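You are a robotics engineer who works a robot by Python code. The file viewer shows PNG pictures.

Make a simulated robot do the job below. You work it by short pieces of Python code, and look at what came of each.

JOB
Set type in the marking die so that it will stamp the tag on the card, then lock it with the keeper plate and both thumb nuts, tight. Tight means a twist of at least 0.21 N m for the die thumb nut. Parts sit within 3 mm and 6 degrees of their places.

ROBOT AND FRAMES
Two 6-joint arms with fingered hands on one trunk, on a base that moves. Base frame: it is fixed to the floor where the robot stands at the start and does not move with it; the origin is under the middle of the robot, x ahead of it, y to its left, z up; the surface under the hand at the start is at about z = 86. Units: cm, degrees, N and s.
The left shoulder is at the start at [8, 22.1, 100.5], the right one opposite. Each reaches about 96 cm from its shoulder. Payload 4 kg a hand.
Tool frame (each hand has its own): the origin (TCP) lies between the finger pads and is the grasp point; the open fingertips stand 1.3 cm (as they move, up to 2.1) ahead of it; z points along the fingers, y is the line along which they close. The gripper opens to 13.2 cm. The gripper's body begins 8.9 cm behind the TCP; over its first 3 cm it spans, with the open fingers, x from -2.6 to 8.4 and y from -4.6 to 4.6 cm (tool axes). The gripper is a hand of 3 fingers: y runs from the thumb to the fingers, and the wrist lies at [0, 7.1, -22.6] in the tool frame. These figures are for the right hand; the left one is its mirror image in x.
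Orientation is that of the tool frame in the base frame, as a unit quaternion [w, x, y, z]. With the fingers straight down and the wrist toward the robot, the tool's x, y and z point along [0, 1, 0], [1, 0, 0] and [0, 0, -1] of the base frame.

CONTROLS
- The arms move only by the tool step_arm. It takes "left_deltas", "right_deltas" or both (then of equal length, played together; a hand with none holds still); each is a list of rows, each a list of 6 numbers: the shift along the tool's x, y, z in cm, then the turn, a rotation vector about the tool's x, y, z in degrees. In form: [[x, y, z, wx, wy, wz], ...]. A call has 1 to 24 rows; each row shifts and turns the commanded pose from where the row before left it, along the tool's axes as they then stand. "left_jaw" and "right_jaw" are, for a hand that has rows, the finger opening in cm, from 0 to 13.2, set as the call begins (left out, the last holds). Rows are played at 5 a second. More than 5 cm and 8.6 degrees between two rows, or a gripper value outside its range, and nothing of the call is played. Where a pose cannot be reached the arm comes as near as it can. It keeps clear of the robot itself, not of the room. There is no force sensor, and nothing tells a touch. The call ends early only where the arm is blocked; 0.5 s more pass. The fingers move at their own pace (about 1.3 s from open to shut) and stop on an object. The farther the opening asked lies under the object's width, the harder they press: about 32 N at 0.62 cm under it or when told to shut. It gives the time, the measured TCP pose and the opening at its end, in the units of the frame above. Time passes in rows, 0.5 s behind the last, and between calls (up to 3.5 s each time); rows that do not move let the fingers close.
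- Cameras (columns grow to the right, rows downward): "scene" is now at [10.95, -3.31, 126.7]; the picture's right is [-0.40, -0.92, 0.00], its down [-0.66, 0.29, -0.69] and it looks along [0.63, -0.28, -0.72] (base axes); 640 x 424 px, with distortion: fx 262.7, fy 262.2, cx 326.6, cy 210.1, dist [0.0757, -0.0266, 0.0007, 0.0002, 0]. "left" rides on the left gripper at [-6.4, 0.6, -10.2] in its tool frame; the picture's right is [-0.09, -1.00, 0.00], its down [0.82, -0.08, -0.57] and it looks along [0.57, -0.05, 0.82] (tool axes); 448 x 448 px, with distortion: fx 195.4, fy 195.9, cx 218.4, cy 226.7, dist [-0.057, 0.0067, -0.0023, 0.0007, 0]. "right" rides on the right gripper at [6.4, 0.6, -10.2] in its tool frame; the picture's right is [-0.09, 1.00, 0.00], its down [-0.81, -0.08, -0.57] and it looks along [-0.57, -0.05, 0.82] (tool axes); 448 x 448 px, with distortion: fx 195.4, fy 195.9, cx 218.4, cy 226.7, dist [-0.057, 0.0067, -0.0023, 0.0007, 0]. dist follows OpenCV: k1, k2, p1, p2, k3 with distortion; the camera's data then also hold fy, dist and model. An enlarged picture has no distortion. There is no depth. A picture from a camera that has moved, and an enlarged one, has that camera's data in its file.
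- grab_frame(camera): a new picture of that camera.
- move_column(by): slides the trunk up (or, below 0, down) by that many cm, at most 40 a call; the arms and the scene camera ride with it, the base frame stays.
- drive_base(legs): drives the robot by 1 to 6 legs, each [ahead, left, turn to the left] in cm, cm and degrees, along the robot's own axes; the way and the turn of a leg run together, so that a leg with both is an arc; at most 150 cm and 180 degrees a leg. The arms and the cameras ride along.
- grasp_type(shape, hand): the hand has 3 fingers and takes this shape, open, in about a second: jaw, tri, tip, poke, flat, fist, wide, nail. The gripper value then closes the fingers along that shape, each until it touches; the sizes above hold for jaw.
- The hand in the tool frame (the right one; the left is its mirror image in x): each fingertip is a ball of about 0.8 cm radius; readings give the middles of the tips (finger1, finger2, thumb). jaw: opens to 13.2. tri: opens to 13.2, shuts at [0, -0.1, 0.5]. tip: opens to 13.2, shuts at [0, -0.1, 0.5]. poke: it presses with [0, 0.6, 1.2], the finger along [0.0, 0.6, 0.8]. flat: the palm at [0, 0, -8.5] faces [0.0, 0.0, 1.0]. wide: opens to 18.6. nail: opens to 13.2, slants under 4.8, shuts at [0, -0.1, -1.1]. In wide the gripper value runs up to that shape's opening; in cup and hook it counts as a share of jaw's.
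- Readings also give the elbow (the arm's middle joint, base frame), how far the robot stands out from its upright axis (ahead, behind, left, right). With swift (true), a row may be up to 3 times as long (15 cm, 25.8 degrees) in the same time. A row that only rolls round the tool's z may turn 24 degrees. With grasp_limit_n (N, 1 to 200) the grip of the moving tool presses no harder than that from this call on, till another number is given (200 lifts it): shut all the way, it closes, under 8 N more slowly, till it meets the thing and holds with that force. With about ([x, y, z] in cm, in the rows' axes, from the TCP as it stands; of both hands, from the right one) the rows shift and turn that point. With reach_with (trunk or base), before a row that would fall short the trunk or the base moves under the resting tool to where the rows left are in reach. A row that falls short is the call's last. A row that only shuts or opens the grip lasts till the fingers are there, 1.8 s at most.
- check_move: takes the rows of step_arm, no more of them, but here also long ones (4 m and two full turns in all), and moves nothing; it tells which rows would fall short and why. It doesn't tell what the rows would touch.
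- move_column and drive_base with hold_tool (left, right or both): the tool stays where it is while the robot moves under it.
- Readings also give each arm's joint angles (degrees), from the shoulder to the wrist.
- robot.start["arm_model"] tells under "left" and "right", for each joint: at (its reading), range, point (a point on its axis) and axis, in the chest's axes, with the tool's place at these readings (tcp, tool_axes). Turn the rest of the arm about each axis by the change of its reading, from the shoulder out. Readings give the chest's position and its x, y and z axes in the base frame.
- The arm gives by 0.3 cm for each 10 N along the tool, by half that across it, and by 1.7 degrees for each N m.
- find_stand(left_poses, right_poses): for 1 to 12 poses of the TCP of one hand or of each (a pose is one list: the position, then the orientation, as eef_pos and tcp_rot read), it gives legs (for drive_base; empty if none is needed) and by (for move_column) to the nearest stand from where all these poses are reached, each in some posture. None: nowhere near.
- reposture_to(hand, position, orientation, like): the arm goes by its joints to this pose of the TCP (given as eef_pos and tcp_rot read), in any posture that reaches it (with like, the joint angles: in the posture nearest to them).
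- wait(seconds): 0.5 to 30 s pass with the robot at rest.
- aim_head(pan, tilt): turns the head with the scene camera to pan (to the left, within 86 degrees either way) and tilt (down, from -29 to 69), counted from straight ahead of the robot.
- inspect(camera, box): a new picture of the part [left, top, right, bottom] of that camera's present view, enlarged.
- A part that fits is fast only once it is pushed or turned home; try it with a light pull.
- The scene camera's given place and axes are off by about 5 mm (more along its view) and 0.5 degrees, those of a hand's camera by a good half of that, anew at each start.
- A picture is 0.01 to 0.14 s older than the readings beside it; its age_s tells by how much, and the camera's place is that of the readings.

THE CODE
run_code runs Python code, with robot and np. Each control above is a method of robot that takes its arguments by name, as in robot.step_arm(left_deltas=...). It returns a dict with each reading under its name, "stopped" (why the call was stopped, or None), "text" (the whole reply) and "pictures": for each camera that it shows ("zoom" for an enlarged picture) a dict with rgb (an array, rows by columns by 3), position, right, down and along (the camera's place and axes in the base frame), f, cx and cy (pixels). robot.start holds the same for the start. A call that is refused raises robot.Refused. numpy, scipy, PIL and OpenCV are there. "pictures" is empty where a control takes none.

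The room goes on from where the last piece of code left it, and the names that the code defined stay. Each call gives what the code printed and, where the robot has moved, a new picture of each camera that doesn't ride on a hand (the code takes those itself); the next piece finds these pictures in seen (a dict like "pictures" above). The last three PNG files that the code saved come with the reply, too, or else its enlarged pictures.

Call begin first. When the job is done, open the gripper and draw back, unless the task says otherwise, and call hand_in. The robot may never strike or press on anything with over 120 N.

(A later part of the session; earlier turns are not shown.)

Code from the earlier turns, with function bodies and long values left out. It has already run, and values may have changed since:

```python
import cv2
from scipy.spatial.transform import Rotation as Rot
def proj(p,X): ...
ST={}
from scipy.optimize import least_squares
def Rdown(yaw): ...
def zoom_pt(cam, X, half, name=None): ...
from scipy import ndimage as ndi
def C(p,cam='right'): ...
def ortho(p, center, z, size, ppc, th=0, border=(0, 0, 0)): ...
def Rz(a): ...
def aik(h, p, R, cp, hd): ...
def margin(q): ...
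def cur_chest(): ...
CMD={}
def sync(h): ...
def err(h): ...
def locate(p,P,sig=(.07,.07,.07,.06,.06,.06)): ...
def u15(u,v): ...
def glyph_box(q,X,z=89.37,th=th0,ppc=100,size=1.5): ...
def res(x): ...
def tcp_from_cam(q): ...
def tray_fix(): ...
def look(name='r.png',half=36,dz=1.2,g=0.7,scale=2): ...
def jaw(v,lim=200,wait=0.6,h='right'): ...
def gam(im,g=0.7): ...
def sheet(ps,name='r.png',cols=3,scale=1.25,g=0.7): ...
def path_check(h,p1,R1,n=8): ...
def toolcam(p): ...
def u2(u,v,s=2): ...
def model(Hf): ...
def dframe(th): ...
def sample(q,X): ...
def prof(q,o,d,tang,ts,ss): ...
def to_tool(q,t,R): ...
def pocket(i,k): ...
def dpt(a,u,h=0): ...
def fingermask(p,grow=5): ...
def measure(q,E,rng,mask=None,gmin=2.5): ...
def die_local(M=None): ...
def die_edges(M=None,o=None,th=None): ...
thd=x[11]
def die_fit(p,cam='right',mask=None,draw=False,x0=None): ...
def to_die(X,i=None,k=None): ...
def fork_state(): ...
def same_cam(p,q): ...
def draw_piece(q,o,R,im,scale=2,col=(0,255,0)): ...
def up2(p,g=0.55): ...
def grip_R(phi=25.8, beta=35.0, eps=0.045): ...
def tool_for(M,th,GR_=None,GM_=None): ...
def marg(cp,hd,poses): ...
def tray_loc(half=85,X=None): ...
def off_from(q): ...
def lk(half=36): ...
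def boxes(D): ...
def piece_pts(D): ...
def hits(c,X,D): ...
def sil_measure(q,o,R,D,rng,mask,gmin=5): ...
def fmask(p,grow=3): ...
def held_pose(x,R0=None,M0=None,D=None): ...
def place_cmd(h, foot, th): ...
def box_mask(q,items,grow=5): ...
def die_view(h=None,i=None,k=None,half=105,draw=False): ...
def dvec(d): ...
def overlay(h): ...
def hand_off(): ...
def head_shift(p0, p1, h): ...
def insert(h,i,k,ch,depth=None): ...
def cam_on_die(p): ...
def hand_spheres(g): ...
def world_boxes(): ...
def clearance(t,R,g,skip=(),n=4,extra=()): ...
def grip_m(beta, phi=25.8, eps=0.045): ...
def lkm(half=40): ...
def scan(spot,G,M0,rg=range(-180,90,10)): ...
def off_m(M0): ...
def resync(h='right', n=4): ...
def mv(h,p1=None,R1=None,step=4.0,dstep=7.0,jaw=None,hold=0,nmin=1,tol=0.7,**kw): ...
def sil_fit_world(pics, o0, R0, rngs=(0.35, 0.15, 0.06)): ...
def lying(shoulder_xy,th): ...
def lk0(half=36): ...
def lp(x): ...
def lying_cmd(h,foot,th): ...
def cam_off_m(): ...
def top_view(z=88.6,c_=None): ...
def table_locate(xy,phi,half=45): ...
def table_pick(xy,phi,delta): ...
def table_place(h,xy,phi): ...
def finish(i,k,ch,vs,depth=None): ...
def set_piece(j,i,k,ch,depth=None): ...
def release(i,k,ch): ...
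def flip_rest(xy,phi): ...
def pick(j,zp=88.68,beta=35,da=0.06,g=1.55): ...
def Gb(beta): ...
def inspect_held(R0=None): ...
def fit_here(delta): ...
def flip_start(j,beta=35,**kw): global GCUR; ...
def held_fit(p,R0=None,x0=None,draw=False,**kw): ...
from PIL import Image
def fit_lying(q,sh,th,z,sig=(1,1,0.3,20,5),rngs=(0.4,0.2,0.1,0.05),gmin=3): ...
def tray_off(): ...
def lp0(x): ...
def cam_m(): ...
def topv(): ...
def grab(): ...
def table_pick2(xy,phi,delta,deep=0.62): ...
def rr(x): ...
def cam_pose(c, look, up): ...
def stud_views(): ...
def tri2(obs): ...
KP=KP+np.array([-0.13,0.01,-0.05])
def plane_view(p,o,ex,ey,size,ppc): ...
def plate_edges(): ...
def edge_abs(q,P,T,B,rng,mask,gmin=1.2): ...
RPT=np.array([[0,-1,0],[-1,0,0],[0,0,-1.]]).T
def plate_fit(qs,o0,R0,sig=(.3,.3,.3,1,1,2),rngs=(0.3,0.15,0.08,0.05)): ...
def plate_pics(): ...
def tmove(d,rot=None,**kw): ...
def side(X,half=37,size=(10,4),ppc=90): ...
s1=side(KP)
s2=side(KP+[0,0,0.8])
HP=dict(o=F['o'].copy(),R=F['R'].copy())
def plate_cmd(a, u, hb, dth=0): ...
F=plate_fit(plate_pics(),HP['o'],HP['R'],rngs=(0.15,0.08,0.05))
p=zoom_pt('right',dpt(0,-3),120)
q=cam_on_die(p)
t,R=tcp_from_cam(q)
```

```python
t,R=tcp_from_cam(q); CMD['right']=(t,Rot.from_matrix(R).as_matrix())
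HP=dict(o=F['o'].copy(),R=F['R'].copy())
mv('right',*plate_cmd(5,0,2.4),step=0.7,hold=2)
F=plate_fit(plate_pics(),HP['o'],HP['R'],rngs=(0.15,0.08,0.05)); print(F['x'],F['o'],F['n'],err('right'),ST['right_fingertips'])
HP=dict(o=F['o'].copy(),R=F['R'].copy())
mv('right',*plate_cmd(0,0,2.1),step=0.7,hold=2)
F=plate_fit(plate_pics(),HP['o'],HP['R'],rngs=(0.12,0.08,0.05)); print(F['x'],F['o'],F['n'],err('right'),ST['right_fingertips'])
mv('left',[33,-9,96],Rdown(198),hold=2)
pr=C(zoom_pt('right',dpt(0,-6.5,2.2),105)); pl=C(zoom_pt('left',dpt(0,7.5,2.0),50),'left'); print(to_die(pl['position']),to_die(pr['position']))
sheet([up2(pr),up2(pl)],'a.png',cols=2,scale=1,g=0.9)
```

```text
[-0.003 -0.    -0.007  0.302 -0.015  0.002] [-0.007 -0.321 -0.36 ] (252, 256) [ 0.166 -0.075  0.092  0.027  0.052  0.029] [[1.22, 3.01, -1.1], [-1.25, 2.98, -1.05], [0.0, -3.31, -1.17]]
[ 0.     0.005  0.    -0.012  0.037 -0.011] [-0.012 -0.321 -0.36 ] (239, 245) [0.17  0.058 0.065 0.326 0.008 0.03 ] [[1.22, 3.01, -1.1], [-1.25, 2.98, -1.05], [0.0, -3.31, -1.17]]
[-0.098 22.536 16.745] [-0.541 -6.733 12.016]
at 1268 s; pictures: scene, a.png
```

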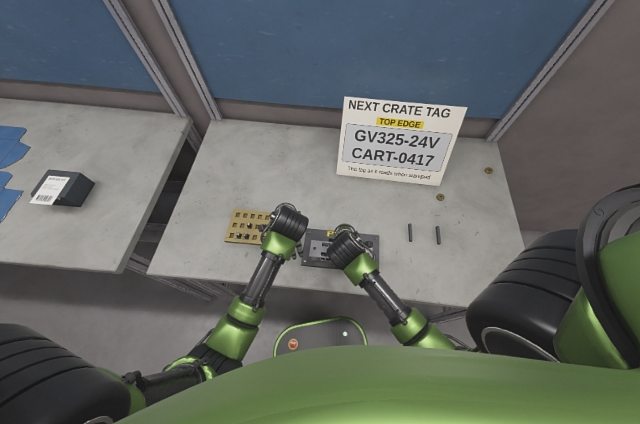

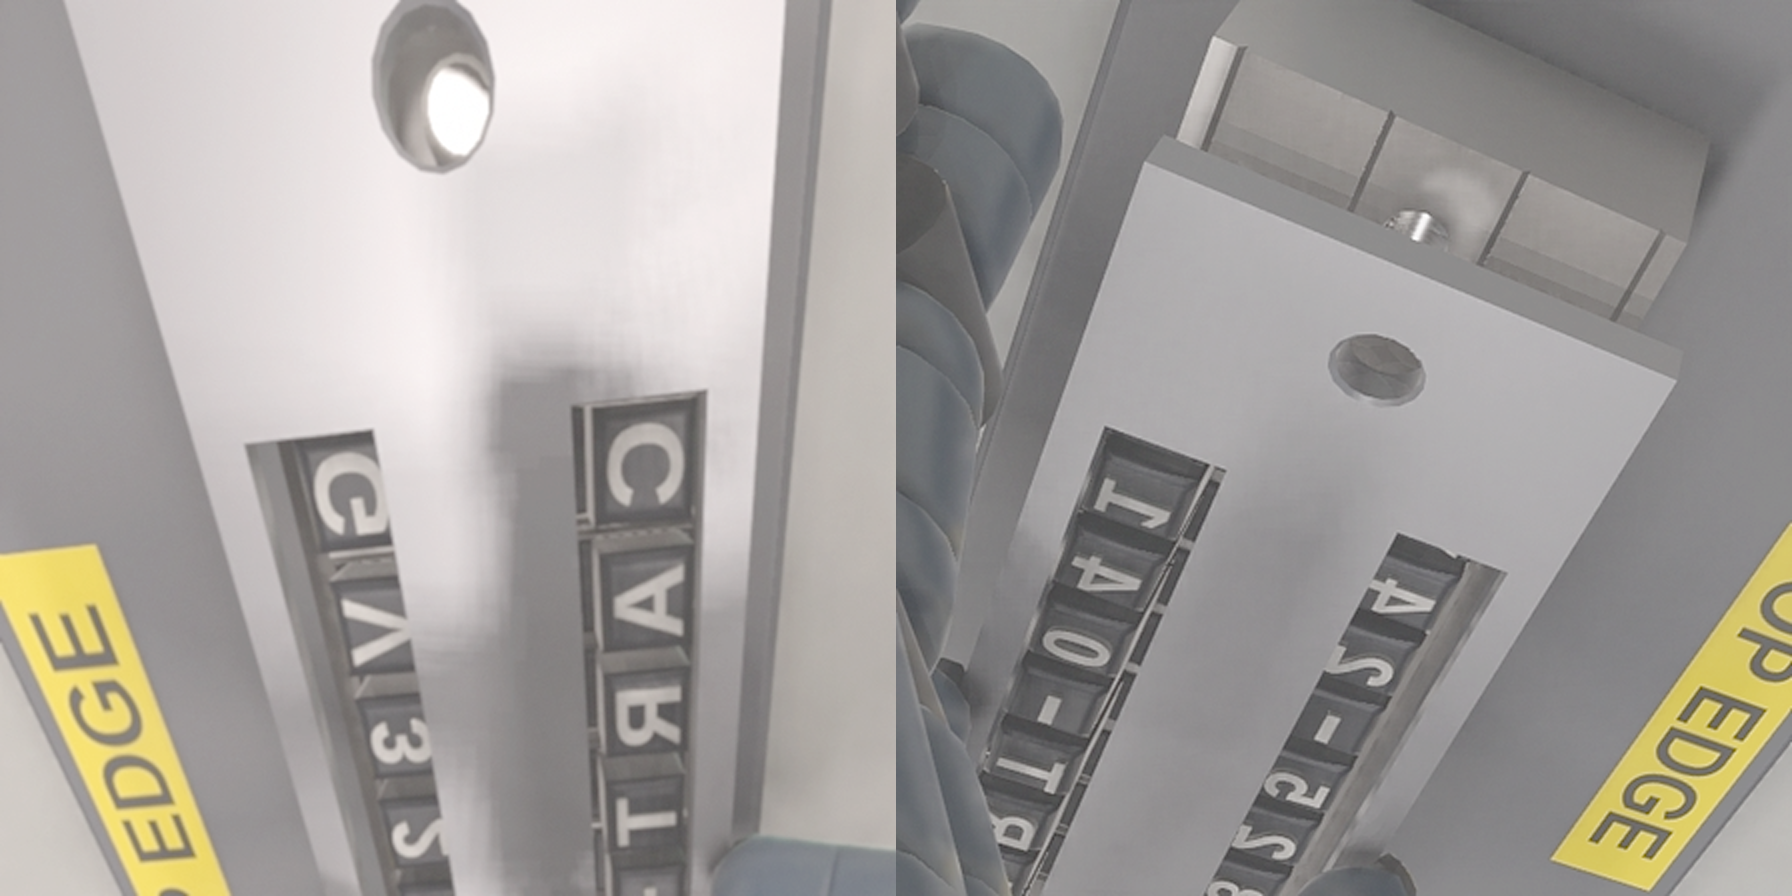

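```python
RD=Rz(np.radians(thd))
def plate_mask(q,o,R,grow=6):
    V=np.array([[a,u,z] for a in(-2.9,2.9) for u in (-10.5,10.5) for z in (0,-0.4)])@R.T+o
    m=np.zeros(q['rgb'].shape[:2],np.uint8); cv2.fillConvexPoly(m,cv2.convexHull(np.round(proj(q,V)).astype(np.int32)),1)
    return ndi.binary_dilation(m>0,iterations=grow)
def left_check(hb,draw=True):
    p=zoom_pt('left',dpt(0,7.5,hb*0.7),55); q0=C(p,'left')
    q=die_fit(p,'left',mask=plate_mask(q0,dpt(0,0,hb+0.4),RD,12),draw=True)
    Fl=plate_fit([q],dpt(0,0,hb+0.4),RD,sig=(.3,.1,.3,0.5,1,0.5))
    return to_die(Fl['o']+Fl['R']@[0,9,0]),q,Fl
def right_check(hb,F):
    p=toolcam(zoom_pt('right',dpt(0,-8.3,hb+0.2),50)); dz=hb+0.4-1.4
    im=plane_view(p,F['o']+F['R']@[0,-8,-dz],-F['R'][:,1],-F['R'][:,0],(5.6,5.6),160)
    P2=lambda a,u:(int(round((447.5-(u+8)*160)*16)),int(round((447.5-a*160)*16)))
    cv2.circle(im,P2(0,-9),int(0.3*160*16),(255,0,0),1,cv2.LINE_AA,4); cv2.circle(im,P2(0,-9),int(0.46*160*16),(0,255,0),1,cv2.LINE_AA,4)
    for s_ in (1,-1): cv2.rectangle(im,P2(1.025*s_,-6.71),P2(2.375*s_,0),(0,255,0),1,cv2.LINE_AA,4)
    return im,p
hl,q,Fl=left_check(2.1); print('left hole',hl,q['n'],Fl['n'],Fl['x'])
im,p=right_check(2.1,F)
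sheet([im,q['viz']],'a.png',cols=2,scale=1,g=0.9)
```

```text
left hole [0.204 9.123 2.545] (40, 40) (111, 124) [ 0.209  0.123  0.026  0.119 -0.026  0.035]
at 1268 s; pictures: a.png
```

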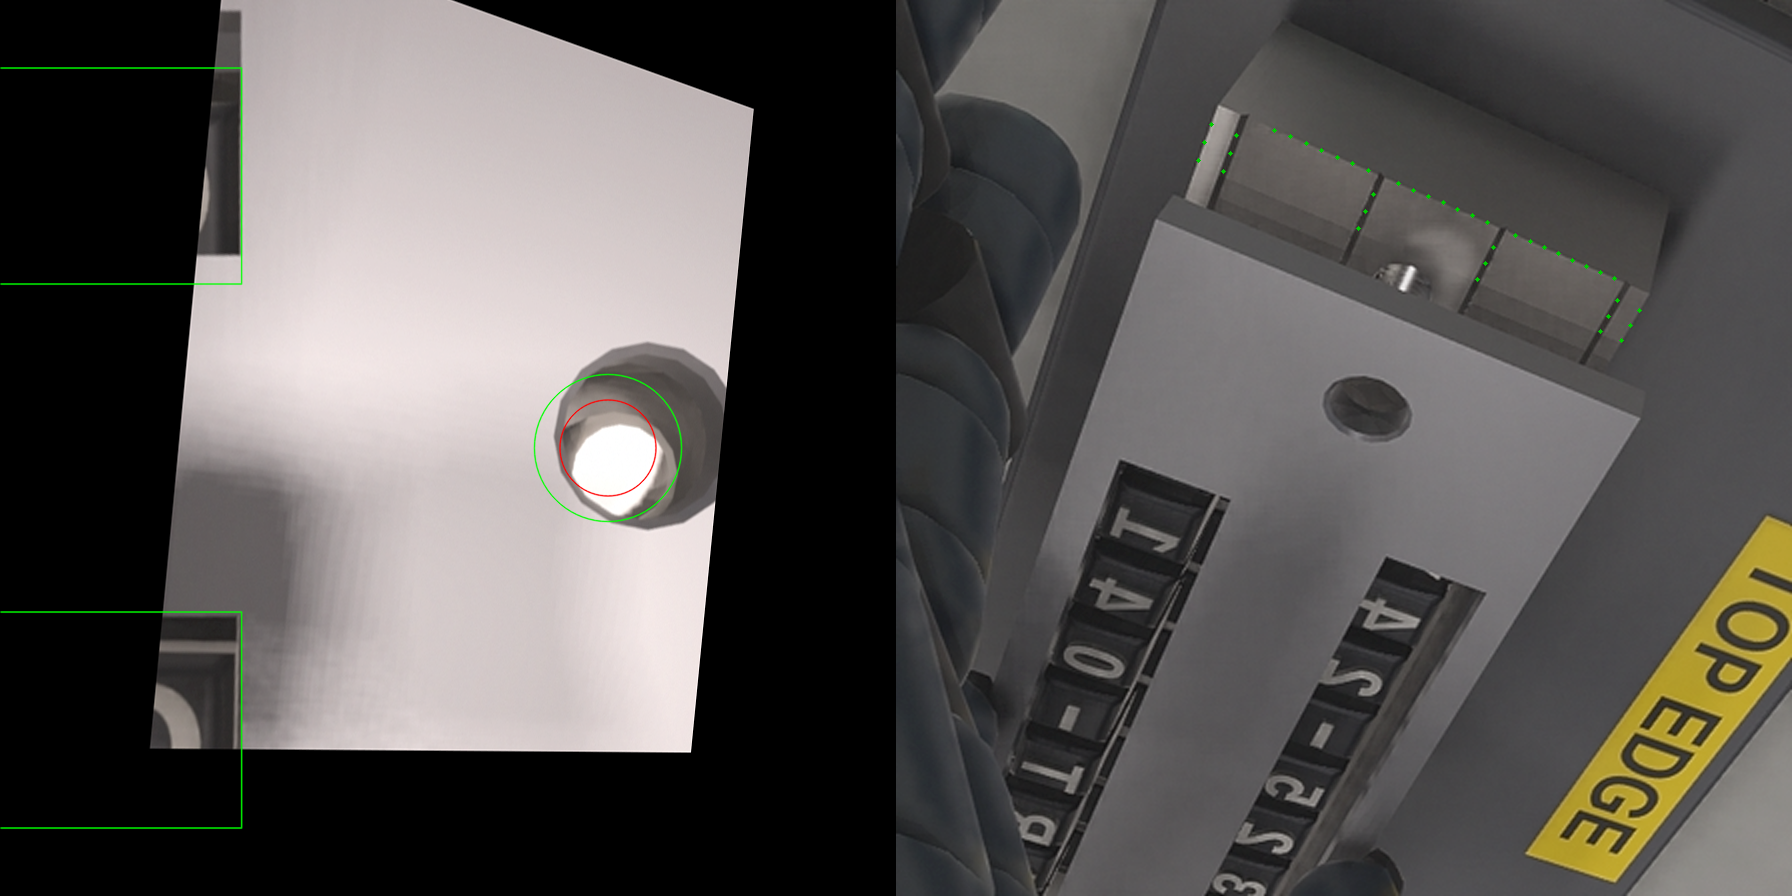

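```python
mv('right',CMD['right'][0]+dvec(np.array([-0.18,-0.09,-0.45])),step=0.15,hold=3)
F=plate_fit(plate_pics(),HP['o'],HP['R'],rngs=(0.1,0.06,0.04)); print(F['x'],F['n'],err('right'))
hl,q,Fl=left_check(1.68); print('left hole',hl,q['n'],Fl['n'],Fl['x'])
im,p=right_check(1.68,F)
pr=toolcam(zoom_pt('right',dpt(0,-4.5,1.6),100))
im2=plane_view(pr,F['o']+F['R']@[0,-4.5,-0.6],-F['R'][:,1],-F['R'][:,0],(8.96,8.96),100)
sheet([im,im2],'a.png',cols=2,scale=1,g=0.9)
```

```text
[-0.001  0.003  0.006 -0.007  0.125 -0.013] (252, 260) [ 0.147 -0.06  -0.285  0.326  0.008  0.03 ]
left hole [-0.047  9.002  2.004] (34, 34) (111, 129) [-0.051  0.002 -0.094  0.114  0.    -0.024]
at 1270 s; pictures: scene, a.png
```

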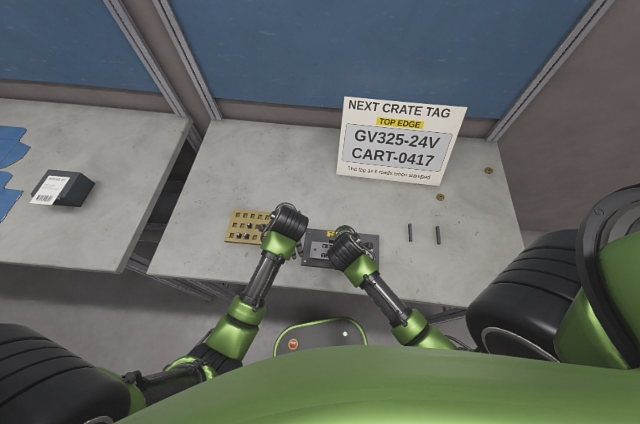

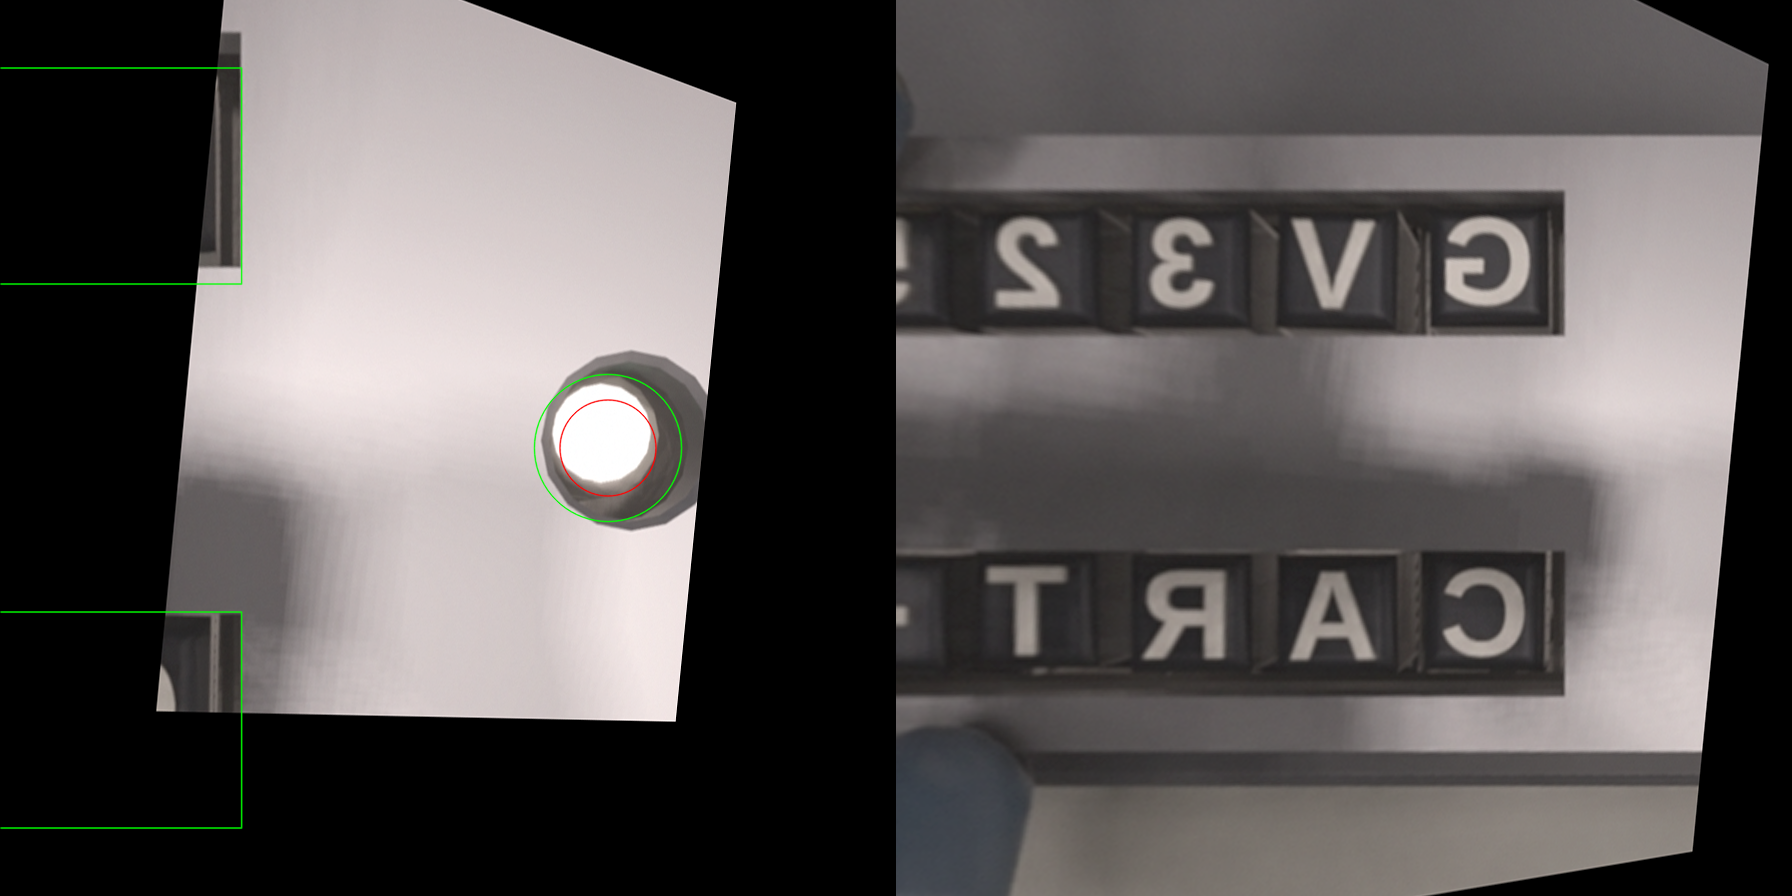

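```python
mv('right',CMD['right'][0]+dvec(np.array([0.07,0.02,-0.12])),step=0.1,hold=3)
hl,q,Fl=left_check(1.5); print('left hole',hl)
mv('right',CMD['right'][0]+dvec(np.array([-hl[0]*0.7,0,-0.3])),step=0.08,hold=3)
F=plate_fit(plate_pics(),HP['o'],HP['R'],rngs=(0.15,0.08,0.04)); print(F['x'],F['n'],err('right'))
hl,q,Fl=left_check(1.2); print('left hole',hl,q['n'],Fl['n'],Fl['x'])
im,p=right_check(1.2,F)
sheet([im,q['viz']],'a.png',cols=2,scale=1,g=0.9)
```

```text
left hole [-0.023  9.006  1.999]
[-0.001  0.004 -0.001  0.015 -0.04  -0.018] (238, 250) [ 0.16   0.159 -0.035  0.326  0.008  0.03 ]
left hole [0.012 9.064 1.597] (28, 28) (102, 120) [ 0.02   0.064 -0.025  0.14   0.026  0.05 ]
at 1273 s; pictures: scene, a.png
```

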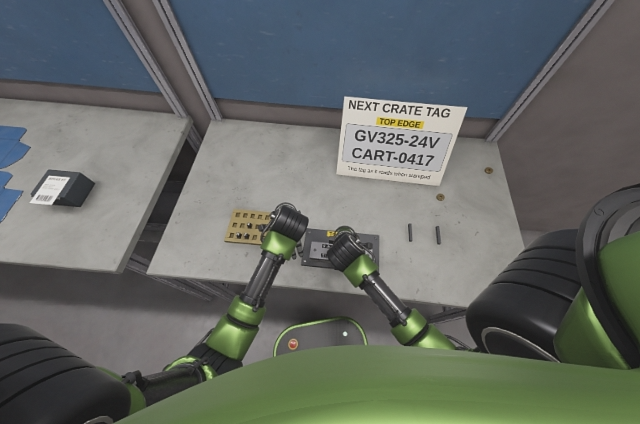

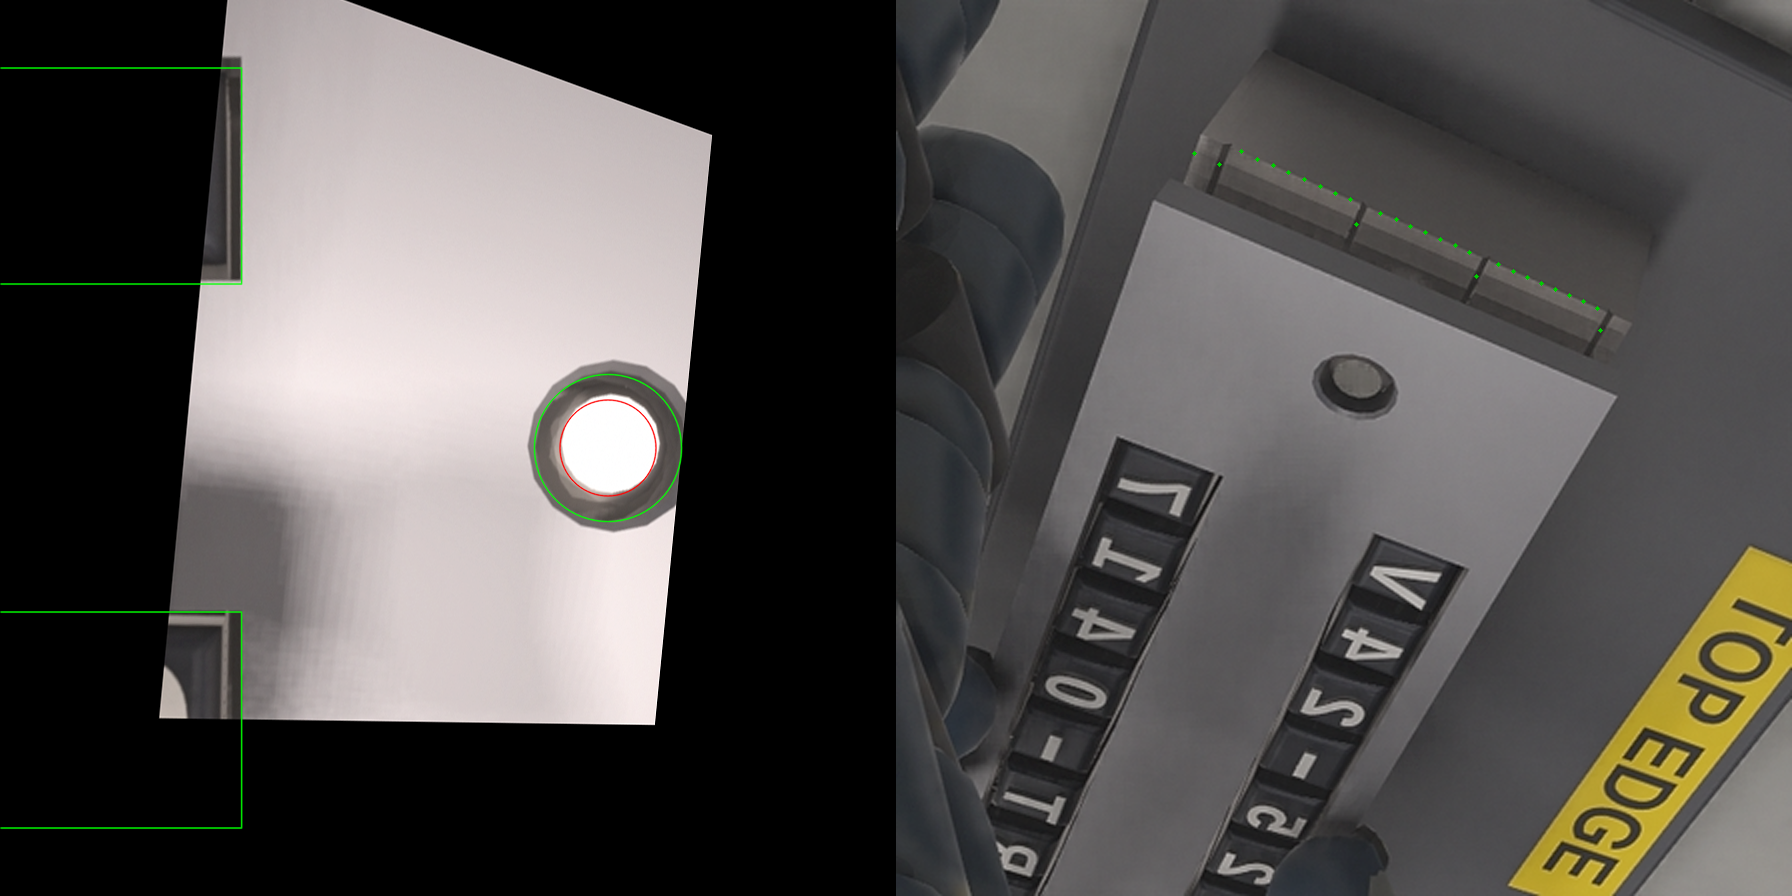

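```python
mv('right',CMD['right'][0]+dvec(np.array([0,-0.02,-0.55])),step=0.08,hold=3)
F=plate_fit(plate_pics(),HP['o'],HP['R'],rngs=(0.15,0.08,0.04)); print(F['x'],F['n'],err('right'))
p0=zoom_pt('left',dpt(0,5,0.8),60)
if np.abs(F['x'][:3]).max()<0.12 and np.abs(F['x'][3:]).max()<1.5:
    print(jaw(5.2,lim=12)); print(jaw(5.8))
    mv('right',CMD['right'][0]+[0,0,4],step=0.8,hold=2)
p1=zoom_pt('left',dpt(0,5,0.8),60)
sheet([up2(p0),up2(p1)],'a.png',cols=2,scale=1,g=0.9)
```

```text
[-0.001  0.002  0.003  0.023 -0.014 -0.019] (236, 254) [ 0.212  0.119 -0.055  0.326  0.008  0.03 ]
(5.19, [[1.1, 3.41, -0.74], [-1.21, 3.42, -0.76], [0.02, -3.45, -0.89]])
(5.79, [[1.24, 3.65, -0.46], [-1.24, 3.68, -0.42], [0.01, -3.78, -0.44]])
at 1279 s; pictures: scene, a.png
```

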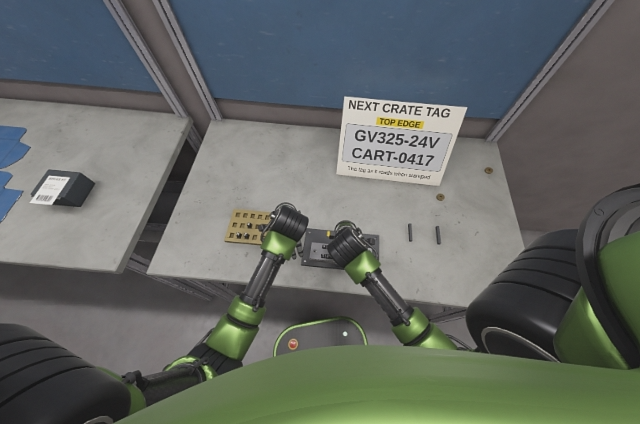

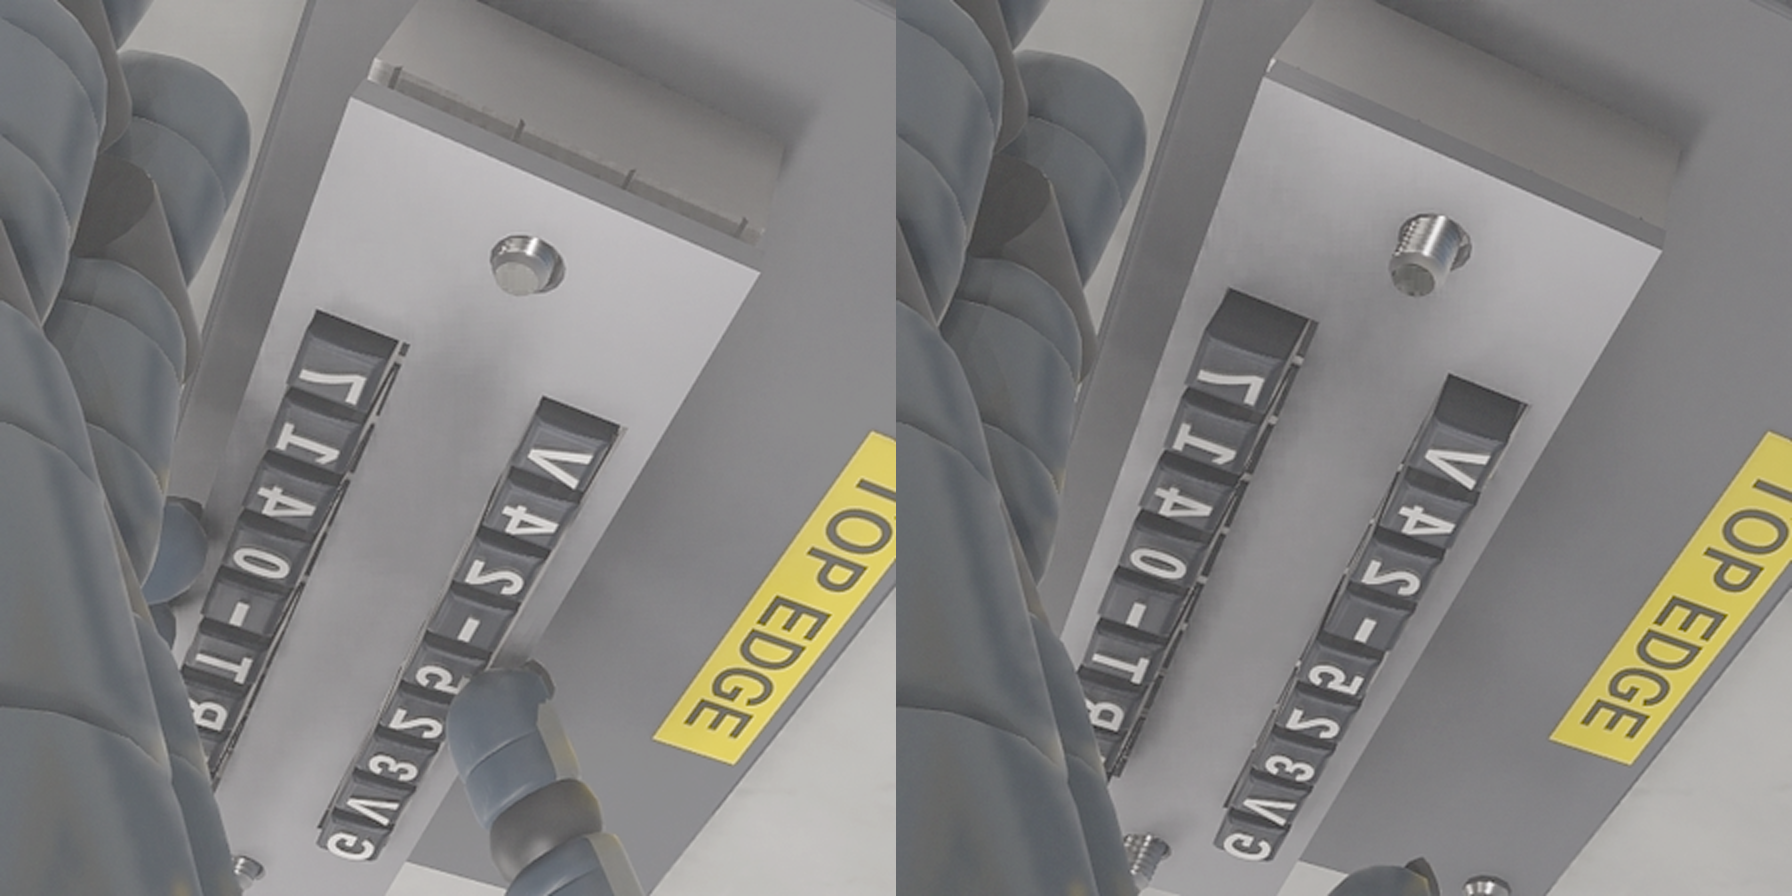

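```python
mv('left',CMD['left'][0]+[0,2,8]); mv('left',[30,24,106],Rdown(235))
N1=np.array([53.6,-64.6,86.6]); N2=np.array([66.2,-86.4,86.6])
for X in (N1,N2):
    print([ (yaw,(lambda s:s[0].round(0).tolist() if s else None)(aik('right',X+[0,0,1],Rdown(yaw),*cur_chest()))) for yaw in (60,90,120,150)])
mv('right',CMD['right'][0]+[0,0,4])
print(path_check('right',[49,-60,95],Rdown(120),4).round(0))
mv('right',[49,-60,95],Rdown(120),hold=3)
NP=[C(zoom_pt('right',N1,37))]
mv('right',[48,-66,90.5],Rdown(90),hold=3)
NP.append(C(zoom_pt('right',N1,37))); print([p_['position'] for p_ in NP])
sheet([up2(p_) for p_ in NP],'a.png',cols=2,scale=1,g=0.9)
```

```text
[(60, [28.0, 46.0, 0.0, 16.0, -40.0, -76.0, -63.0]), (90, [28.0, 31.0, 0.0, 45.0, -42.0, -68.0, -94.0]), (120, [30.0, 24.0, 0.0, 57.0, -32.0, -52.0, -127.0]), (150, [34.0, 21.0, 0.0, 61.0, -6.0, -42.0, -171.0])]
[(60, None), (90, None), (120, None), (150, None)]
[[ -29.  -21.    0.  125.  -28.  -74. -135.]
 [  -9.  -18.    0.  122.  -25.  -71. -141.]
 [   7.  -11.    0.  114.  -23.  -70. -143.]
 [  19.   -1.    0.  103.  -25.  -70. -140.]
 [  27.   12.    0.   86.  -28.  -69. -133.]]
[array([ 43.188, -63.052, 104.676]), array([ 41.364, -65.737, 100.366])]
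at 1289 s; pictures: scene, a.png
```

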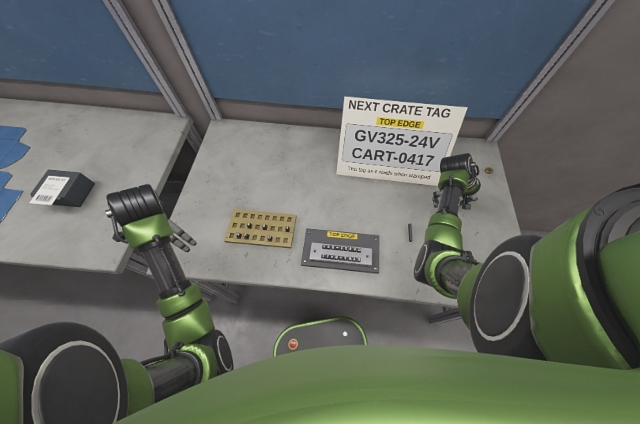

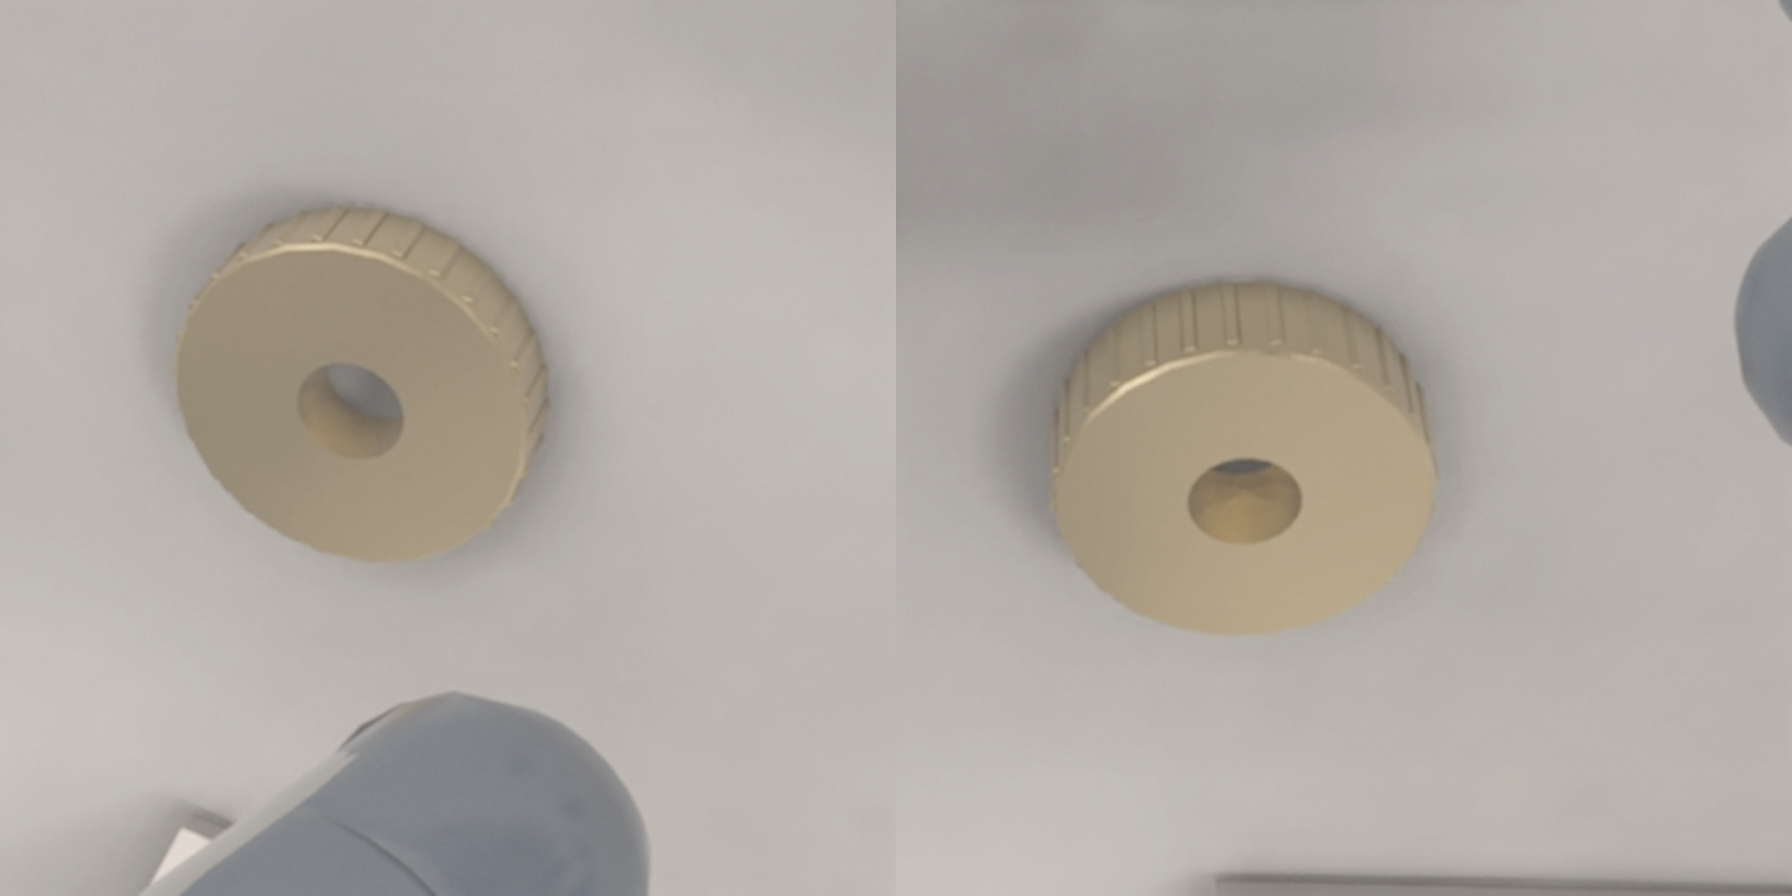

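```python
X,r_=tri2([(NP[0],np.array([350,410])/2-.25),(NP[1],np.array([1245-896,501])/2-.25)]); print(X,r_)
ims=[]
for p_ in NP:
    for z_ in (X[2],86.1): 
        im=ortho(p_,X,z_,(4.48,4.48),100,0); ims.append(im)
sheet(ims,'a.png',cols=4,scale=1,g=0.9)
```

```text
[ 53.363 -65.764  86.936] [ 2.2 -0.5 -1.7  1.3]
at 1289 s; pictures: a.png
```

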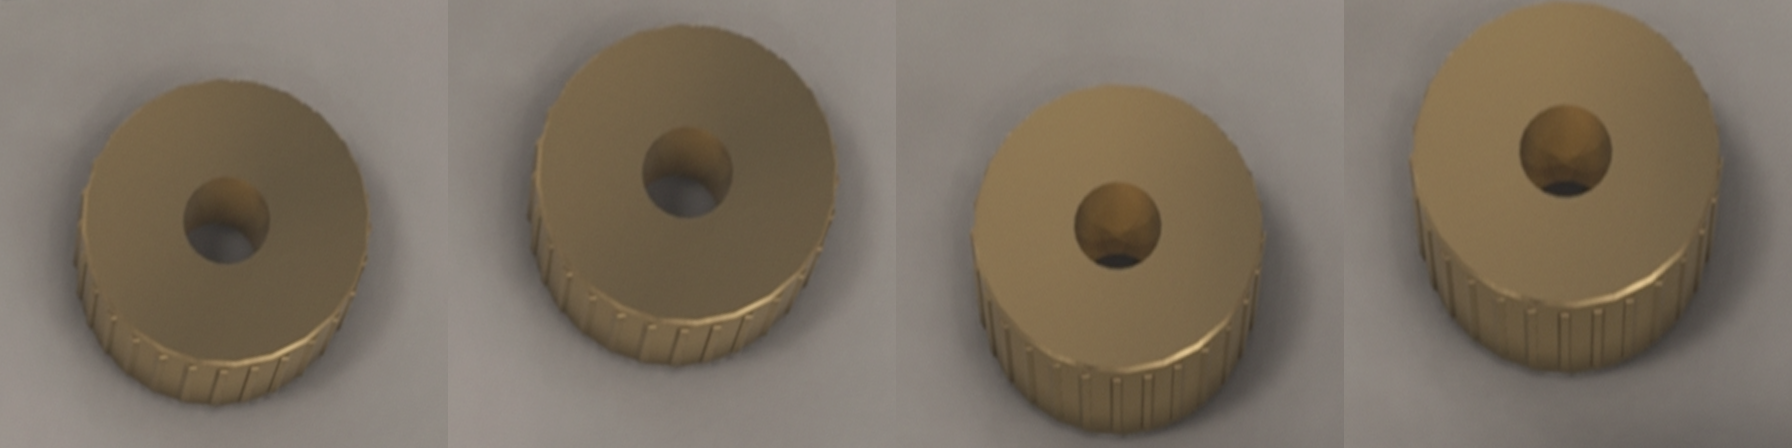

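```python
ND=np.array([1.44,0.85,0.425])
def nut_pts(c,o,R,D):
    # outline points (nut frame: origin top centre, z up), tangents, outward directions, kind
    cl=R.T@(c-o); out=[]
    for t in np.radians(np.arange(0,360,7.5)):
        n=np.array([np.cos(t),np.sin(t),0]); T=np.array([-n[1],n[0],0]); f=n@(cl-n*D[0])/np.linalg.norm(cl)
        if f<-0.03: out.append((0,t))
        elif f>0.05: out.append((1,t))
    for t in np.radians(np.arange(0,360,12)): out.append((2,t))
    return np.array(out)
def nut_xyz(K,D):
    r=np.where(K[:,0]==2,D[2],D[0]-0.02); z=np.where(K[:,0]==1,-D[1]+0.02,np.where(K[:,0]==0,-0.02,0))
    return np.c_[r*np.cos(K[:,1]),r*np.sin(K[:,1]),z]
def nut_meas(q,o,R,D,rng,mask,bore=True):
    im=ndi.gaussian_filter(q['rgb'].astype(np.float32),(0.7,0.7,0)); ch=(im[...,0]-im[...,2])/(im[...,0]+im[...,2]+10)*200; lu=im.mean(2)
    K=nut_pts(q['position'],o,R,D); P=nut_xyz(K,D)@R.T+o; B=np.c_[np.cos(K[:,1]),np.sin(K[:,1]),0*K[:,1]]@R.T; T=np.cross(R[:,2],B)
    uv=proj(q,P); t=proj(q,P+0.01*T)-uv; t/=np.linalg.norm(t,axis=1,keepdims=True); n=np.c_[-t[:,1],t[:,0]]
    n*=np.sign(((proj(q,P+0.01*B)-uv)*n).sum(1))[:,None]; dep=(P-q['position'])@q['along']; out=[]
    for i in range(len(K)):
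        if K[i,0]==2 and not bore: continue
        if uv[i].min()<8 or uv[i].max()>439: continue
        rp=max(2.5,(rng if K[i,0]<2 else min(rng,0.12))*q['f']/dep[i]); ss=np.arange(-rp-4,rp+4.01,0.25)
        XY=uv[i]+ss[:,None,None]*n[i]+np.arange(-2,2.1)[None,:,None]*t[i]
        pf=ndi.map_coordinates(ch if K[i,0]<2 else lu,[XY[...,1].ravel(),XY[...,0].ravel()],order=1,mode='nearest').reshape(len(ss),-1).mean(1)
        sg=np.gradient(ndi.gaussian_filter1d(pf,2),0.25); sg=-sg if K[i,0]<2 else np.abs(sg); ok=np.abs(ss)<=rp; j=np.argmax(np.where(ok,sg,-1e9))
        if sg[j]<(2.0 if K[i,0]<2 else 1.5) or not(ok[j-1] and ok[j+1]): continue
        u_=uv[i]+ss[j]*n[i]; bad=False
        for w in (-3,5):
            pp=np.clip(np.round(u_+w*n[i]).astype(int),0,447); bad|=mask[pp[1],pp[0]]
        if not bad: out.append((K[i],u_,n[i]))
    return [np.array([o_[k] for o_ in out]) for k in range(3)]
def nut_fit(qs,o0,R0=np.eye(3),sig=(.5,.5,.3,2,2),rngs=(0.5,0.25,0.12,0.06),freeD=False,bore=True):
    x=np.zeros(8); sg=np.r_[sig,[0.1]*3 if freeD else [1e-4]*3]; masks=[fmask(q,3) for q in qs]
    ps_=lambda x:(o0+R0@x[:3],R0@Rot.from_rotvec(np.radians([x[3],x[4],0])).as_matrix(),ND+x[5:])
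    for it,rng in enumerate(rngs):
        Ms=[nut_meas(q,*ps_(x),rng,m_,bore and it>0) for q,m_ in zip(qs,masks)]
        def rr(x):
            o,R,D=ps_(x); return np.concatenate([((proj(q,nut_xyz(K,D)@R.T+o)-U)*N).sum(1)*((o-q['position'])@q['along'])/q['f']/0.02 for q,(K,U,N) in zip(qs,Ms) if len(K)])
        def f(x): r_=rr(x); return np.r_[(np.sign(r_)*np.sqrt(np.log1p(r_**2)) if it else np.sign(r_)*np.sqrt(np.sqrt(1+r_**2)-1))*0.7,x/sg]
        x=least_squares(f,x,x_scale=sg).x
    o,R,D=ps_(x); rs=rr(x); vz=[]; k=0
    for q,(K,U,N) in zip(qs,Ms):
        im=up2(q)
        for uv,r_ in zip(U,rs[k:k+len(K)]): cv2.circle(im,tuple(int(round(2*w+.5)) for w in uv),2,(0,200,0) if abs(r_)<1.5 else (255,0,0),-1)
        k+=len(K); vz.append(im)
    return dict(x=x[:5],o=o,R=R,D=D,n=(int((abs(rs)<1.5).sum()),len(rs)),viz=vz)
vz=[]
for p_ in NP:
    G=nut_fit([p_],np.r_[X[:2],86.95],sig=(.5,.5,.01,0.1,0.1),freeD=True); print(G['o'],G['x'],G['D'],G['n']); vz+=G['viz']
sheet(vz,'a.png',cols=2,scale=1,g=0.9)
```

```text
[ 53.38  -65.785  86.95 ] [ 0.017 -0.02   0.     0.006  0.013] [1.451 0.864 0.43 ] (75, 76)
[ 53.328 -65.742  86.95 ] [-0.036  0.022  0.     0.002  0.016] [1.454 0.887 0.434] (76, 76)
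at 1289 s; pictures: a.png
```

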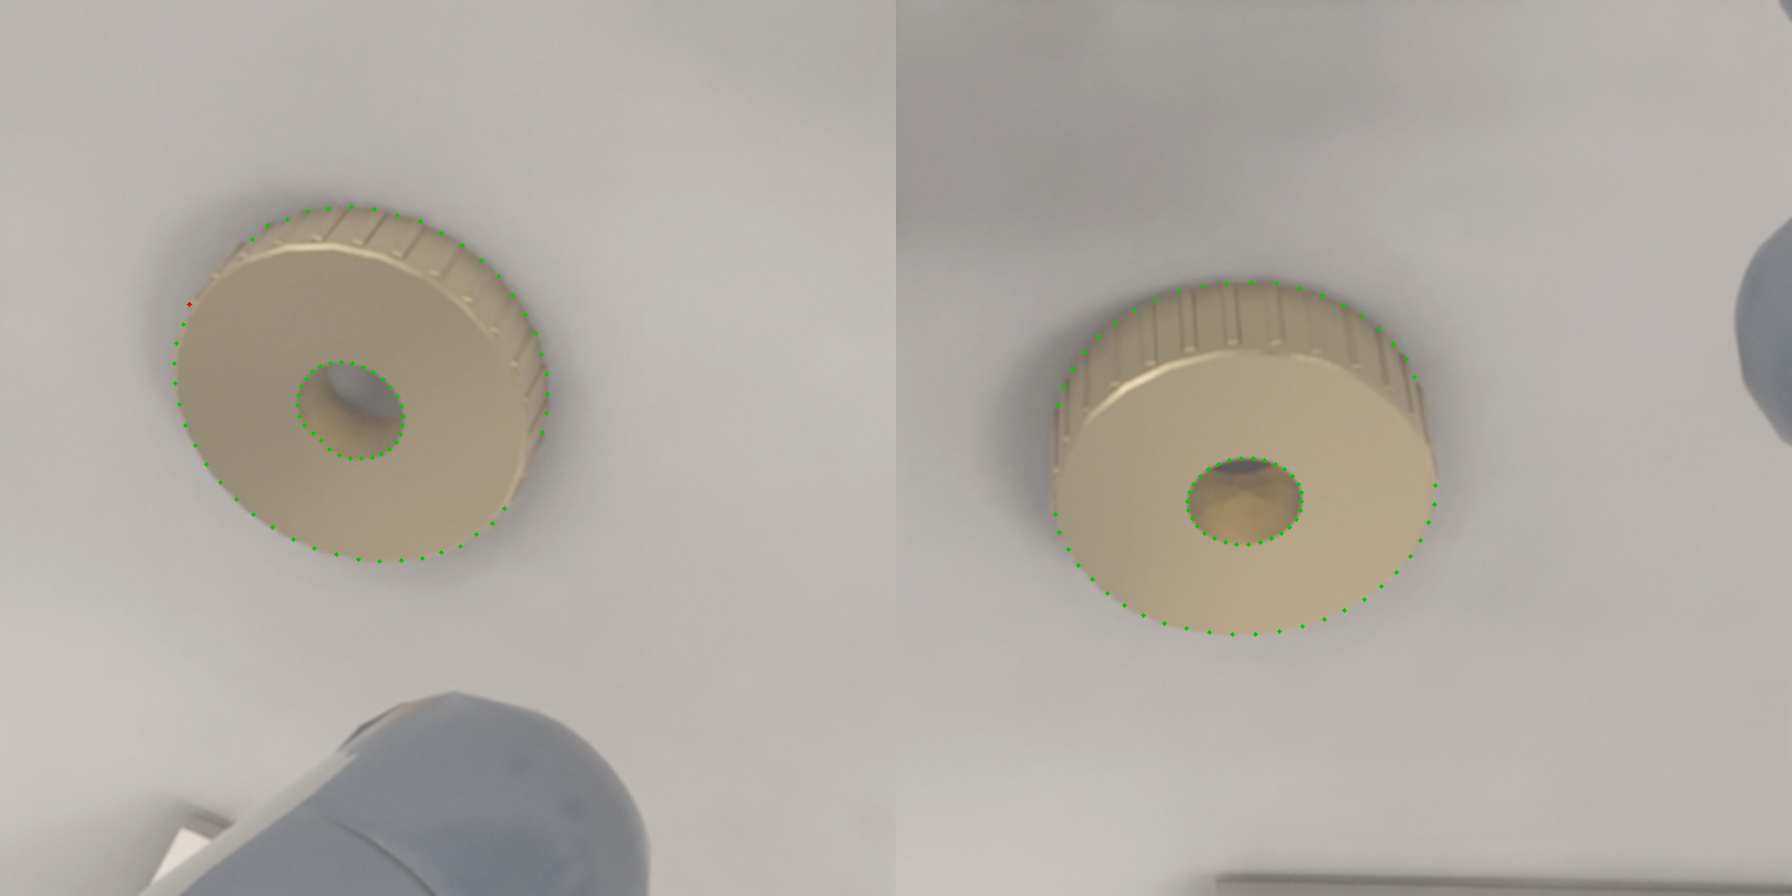

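```python
ND=np.array([1.45,0.88,0.43]); N1=np.array([53.35,-65.76,86.98])
RNT=np.diag([1.,-1,-1])
def nut_tool(o0,sig=(.3,.3,.2,1,1),half=42,**kw):
    t,R=CMD['right']; p=zoom_pt('right',t+R@(np.array(o0)+[0,0,0.3]),half); G=nut_fit([toolcam(p)],np.array(o0,float),RNT,sig=sig,**kw); G['pic']=p
    print('nut',G['o'],'tilt',G['x'][3:],G['n']); return G
mv('right',CMD['right'][0]+[0,0,2],jaw=3.8,grasp_limit_n=200)
Rn=Rdown(105); mv('right',N1+[0,0,3]-Rn@[0,0.2,0],Rn,step=2,hold=3)
G=nut_tool([0,0.2,3],sig=(.3,.3,.1,.5,.5),half=36); vz=G['viz']
tmove(G['o']-[0,0.2,-0.3],step=0.8,hold=3)
G=nut_tool([0,0.2,-0.3],sig=(.2,.2,.1,.5,.5)); vz+=G['viz']; print(err('right'),ST['right_fingertips'])
sheet(vz,'a.png',cols=2,scale=1,g=0.9)
```

```text
nut [-0.044  0.109  2.774] tilt [ 0.037 -0.156] (76, 76)
nut [ 0.002  0.234 -0.4  ] tilt [ 0.019 -0.243] (76, 76)
[-0.078  0.    -0.346  0.242 -0.084 -0.182] [[1.15, 2.67, -1.16], [-1.21, 2.63, -1.04], [-0.01, -2.78, -1.17]]
at 1293 s; pictures: scene, a.png
```

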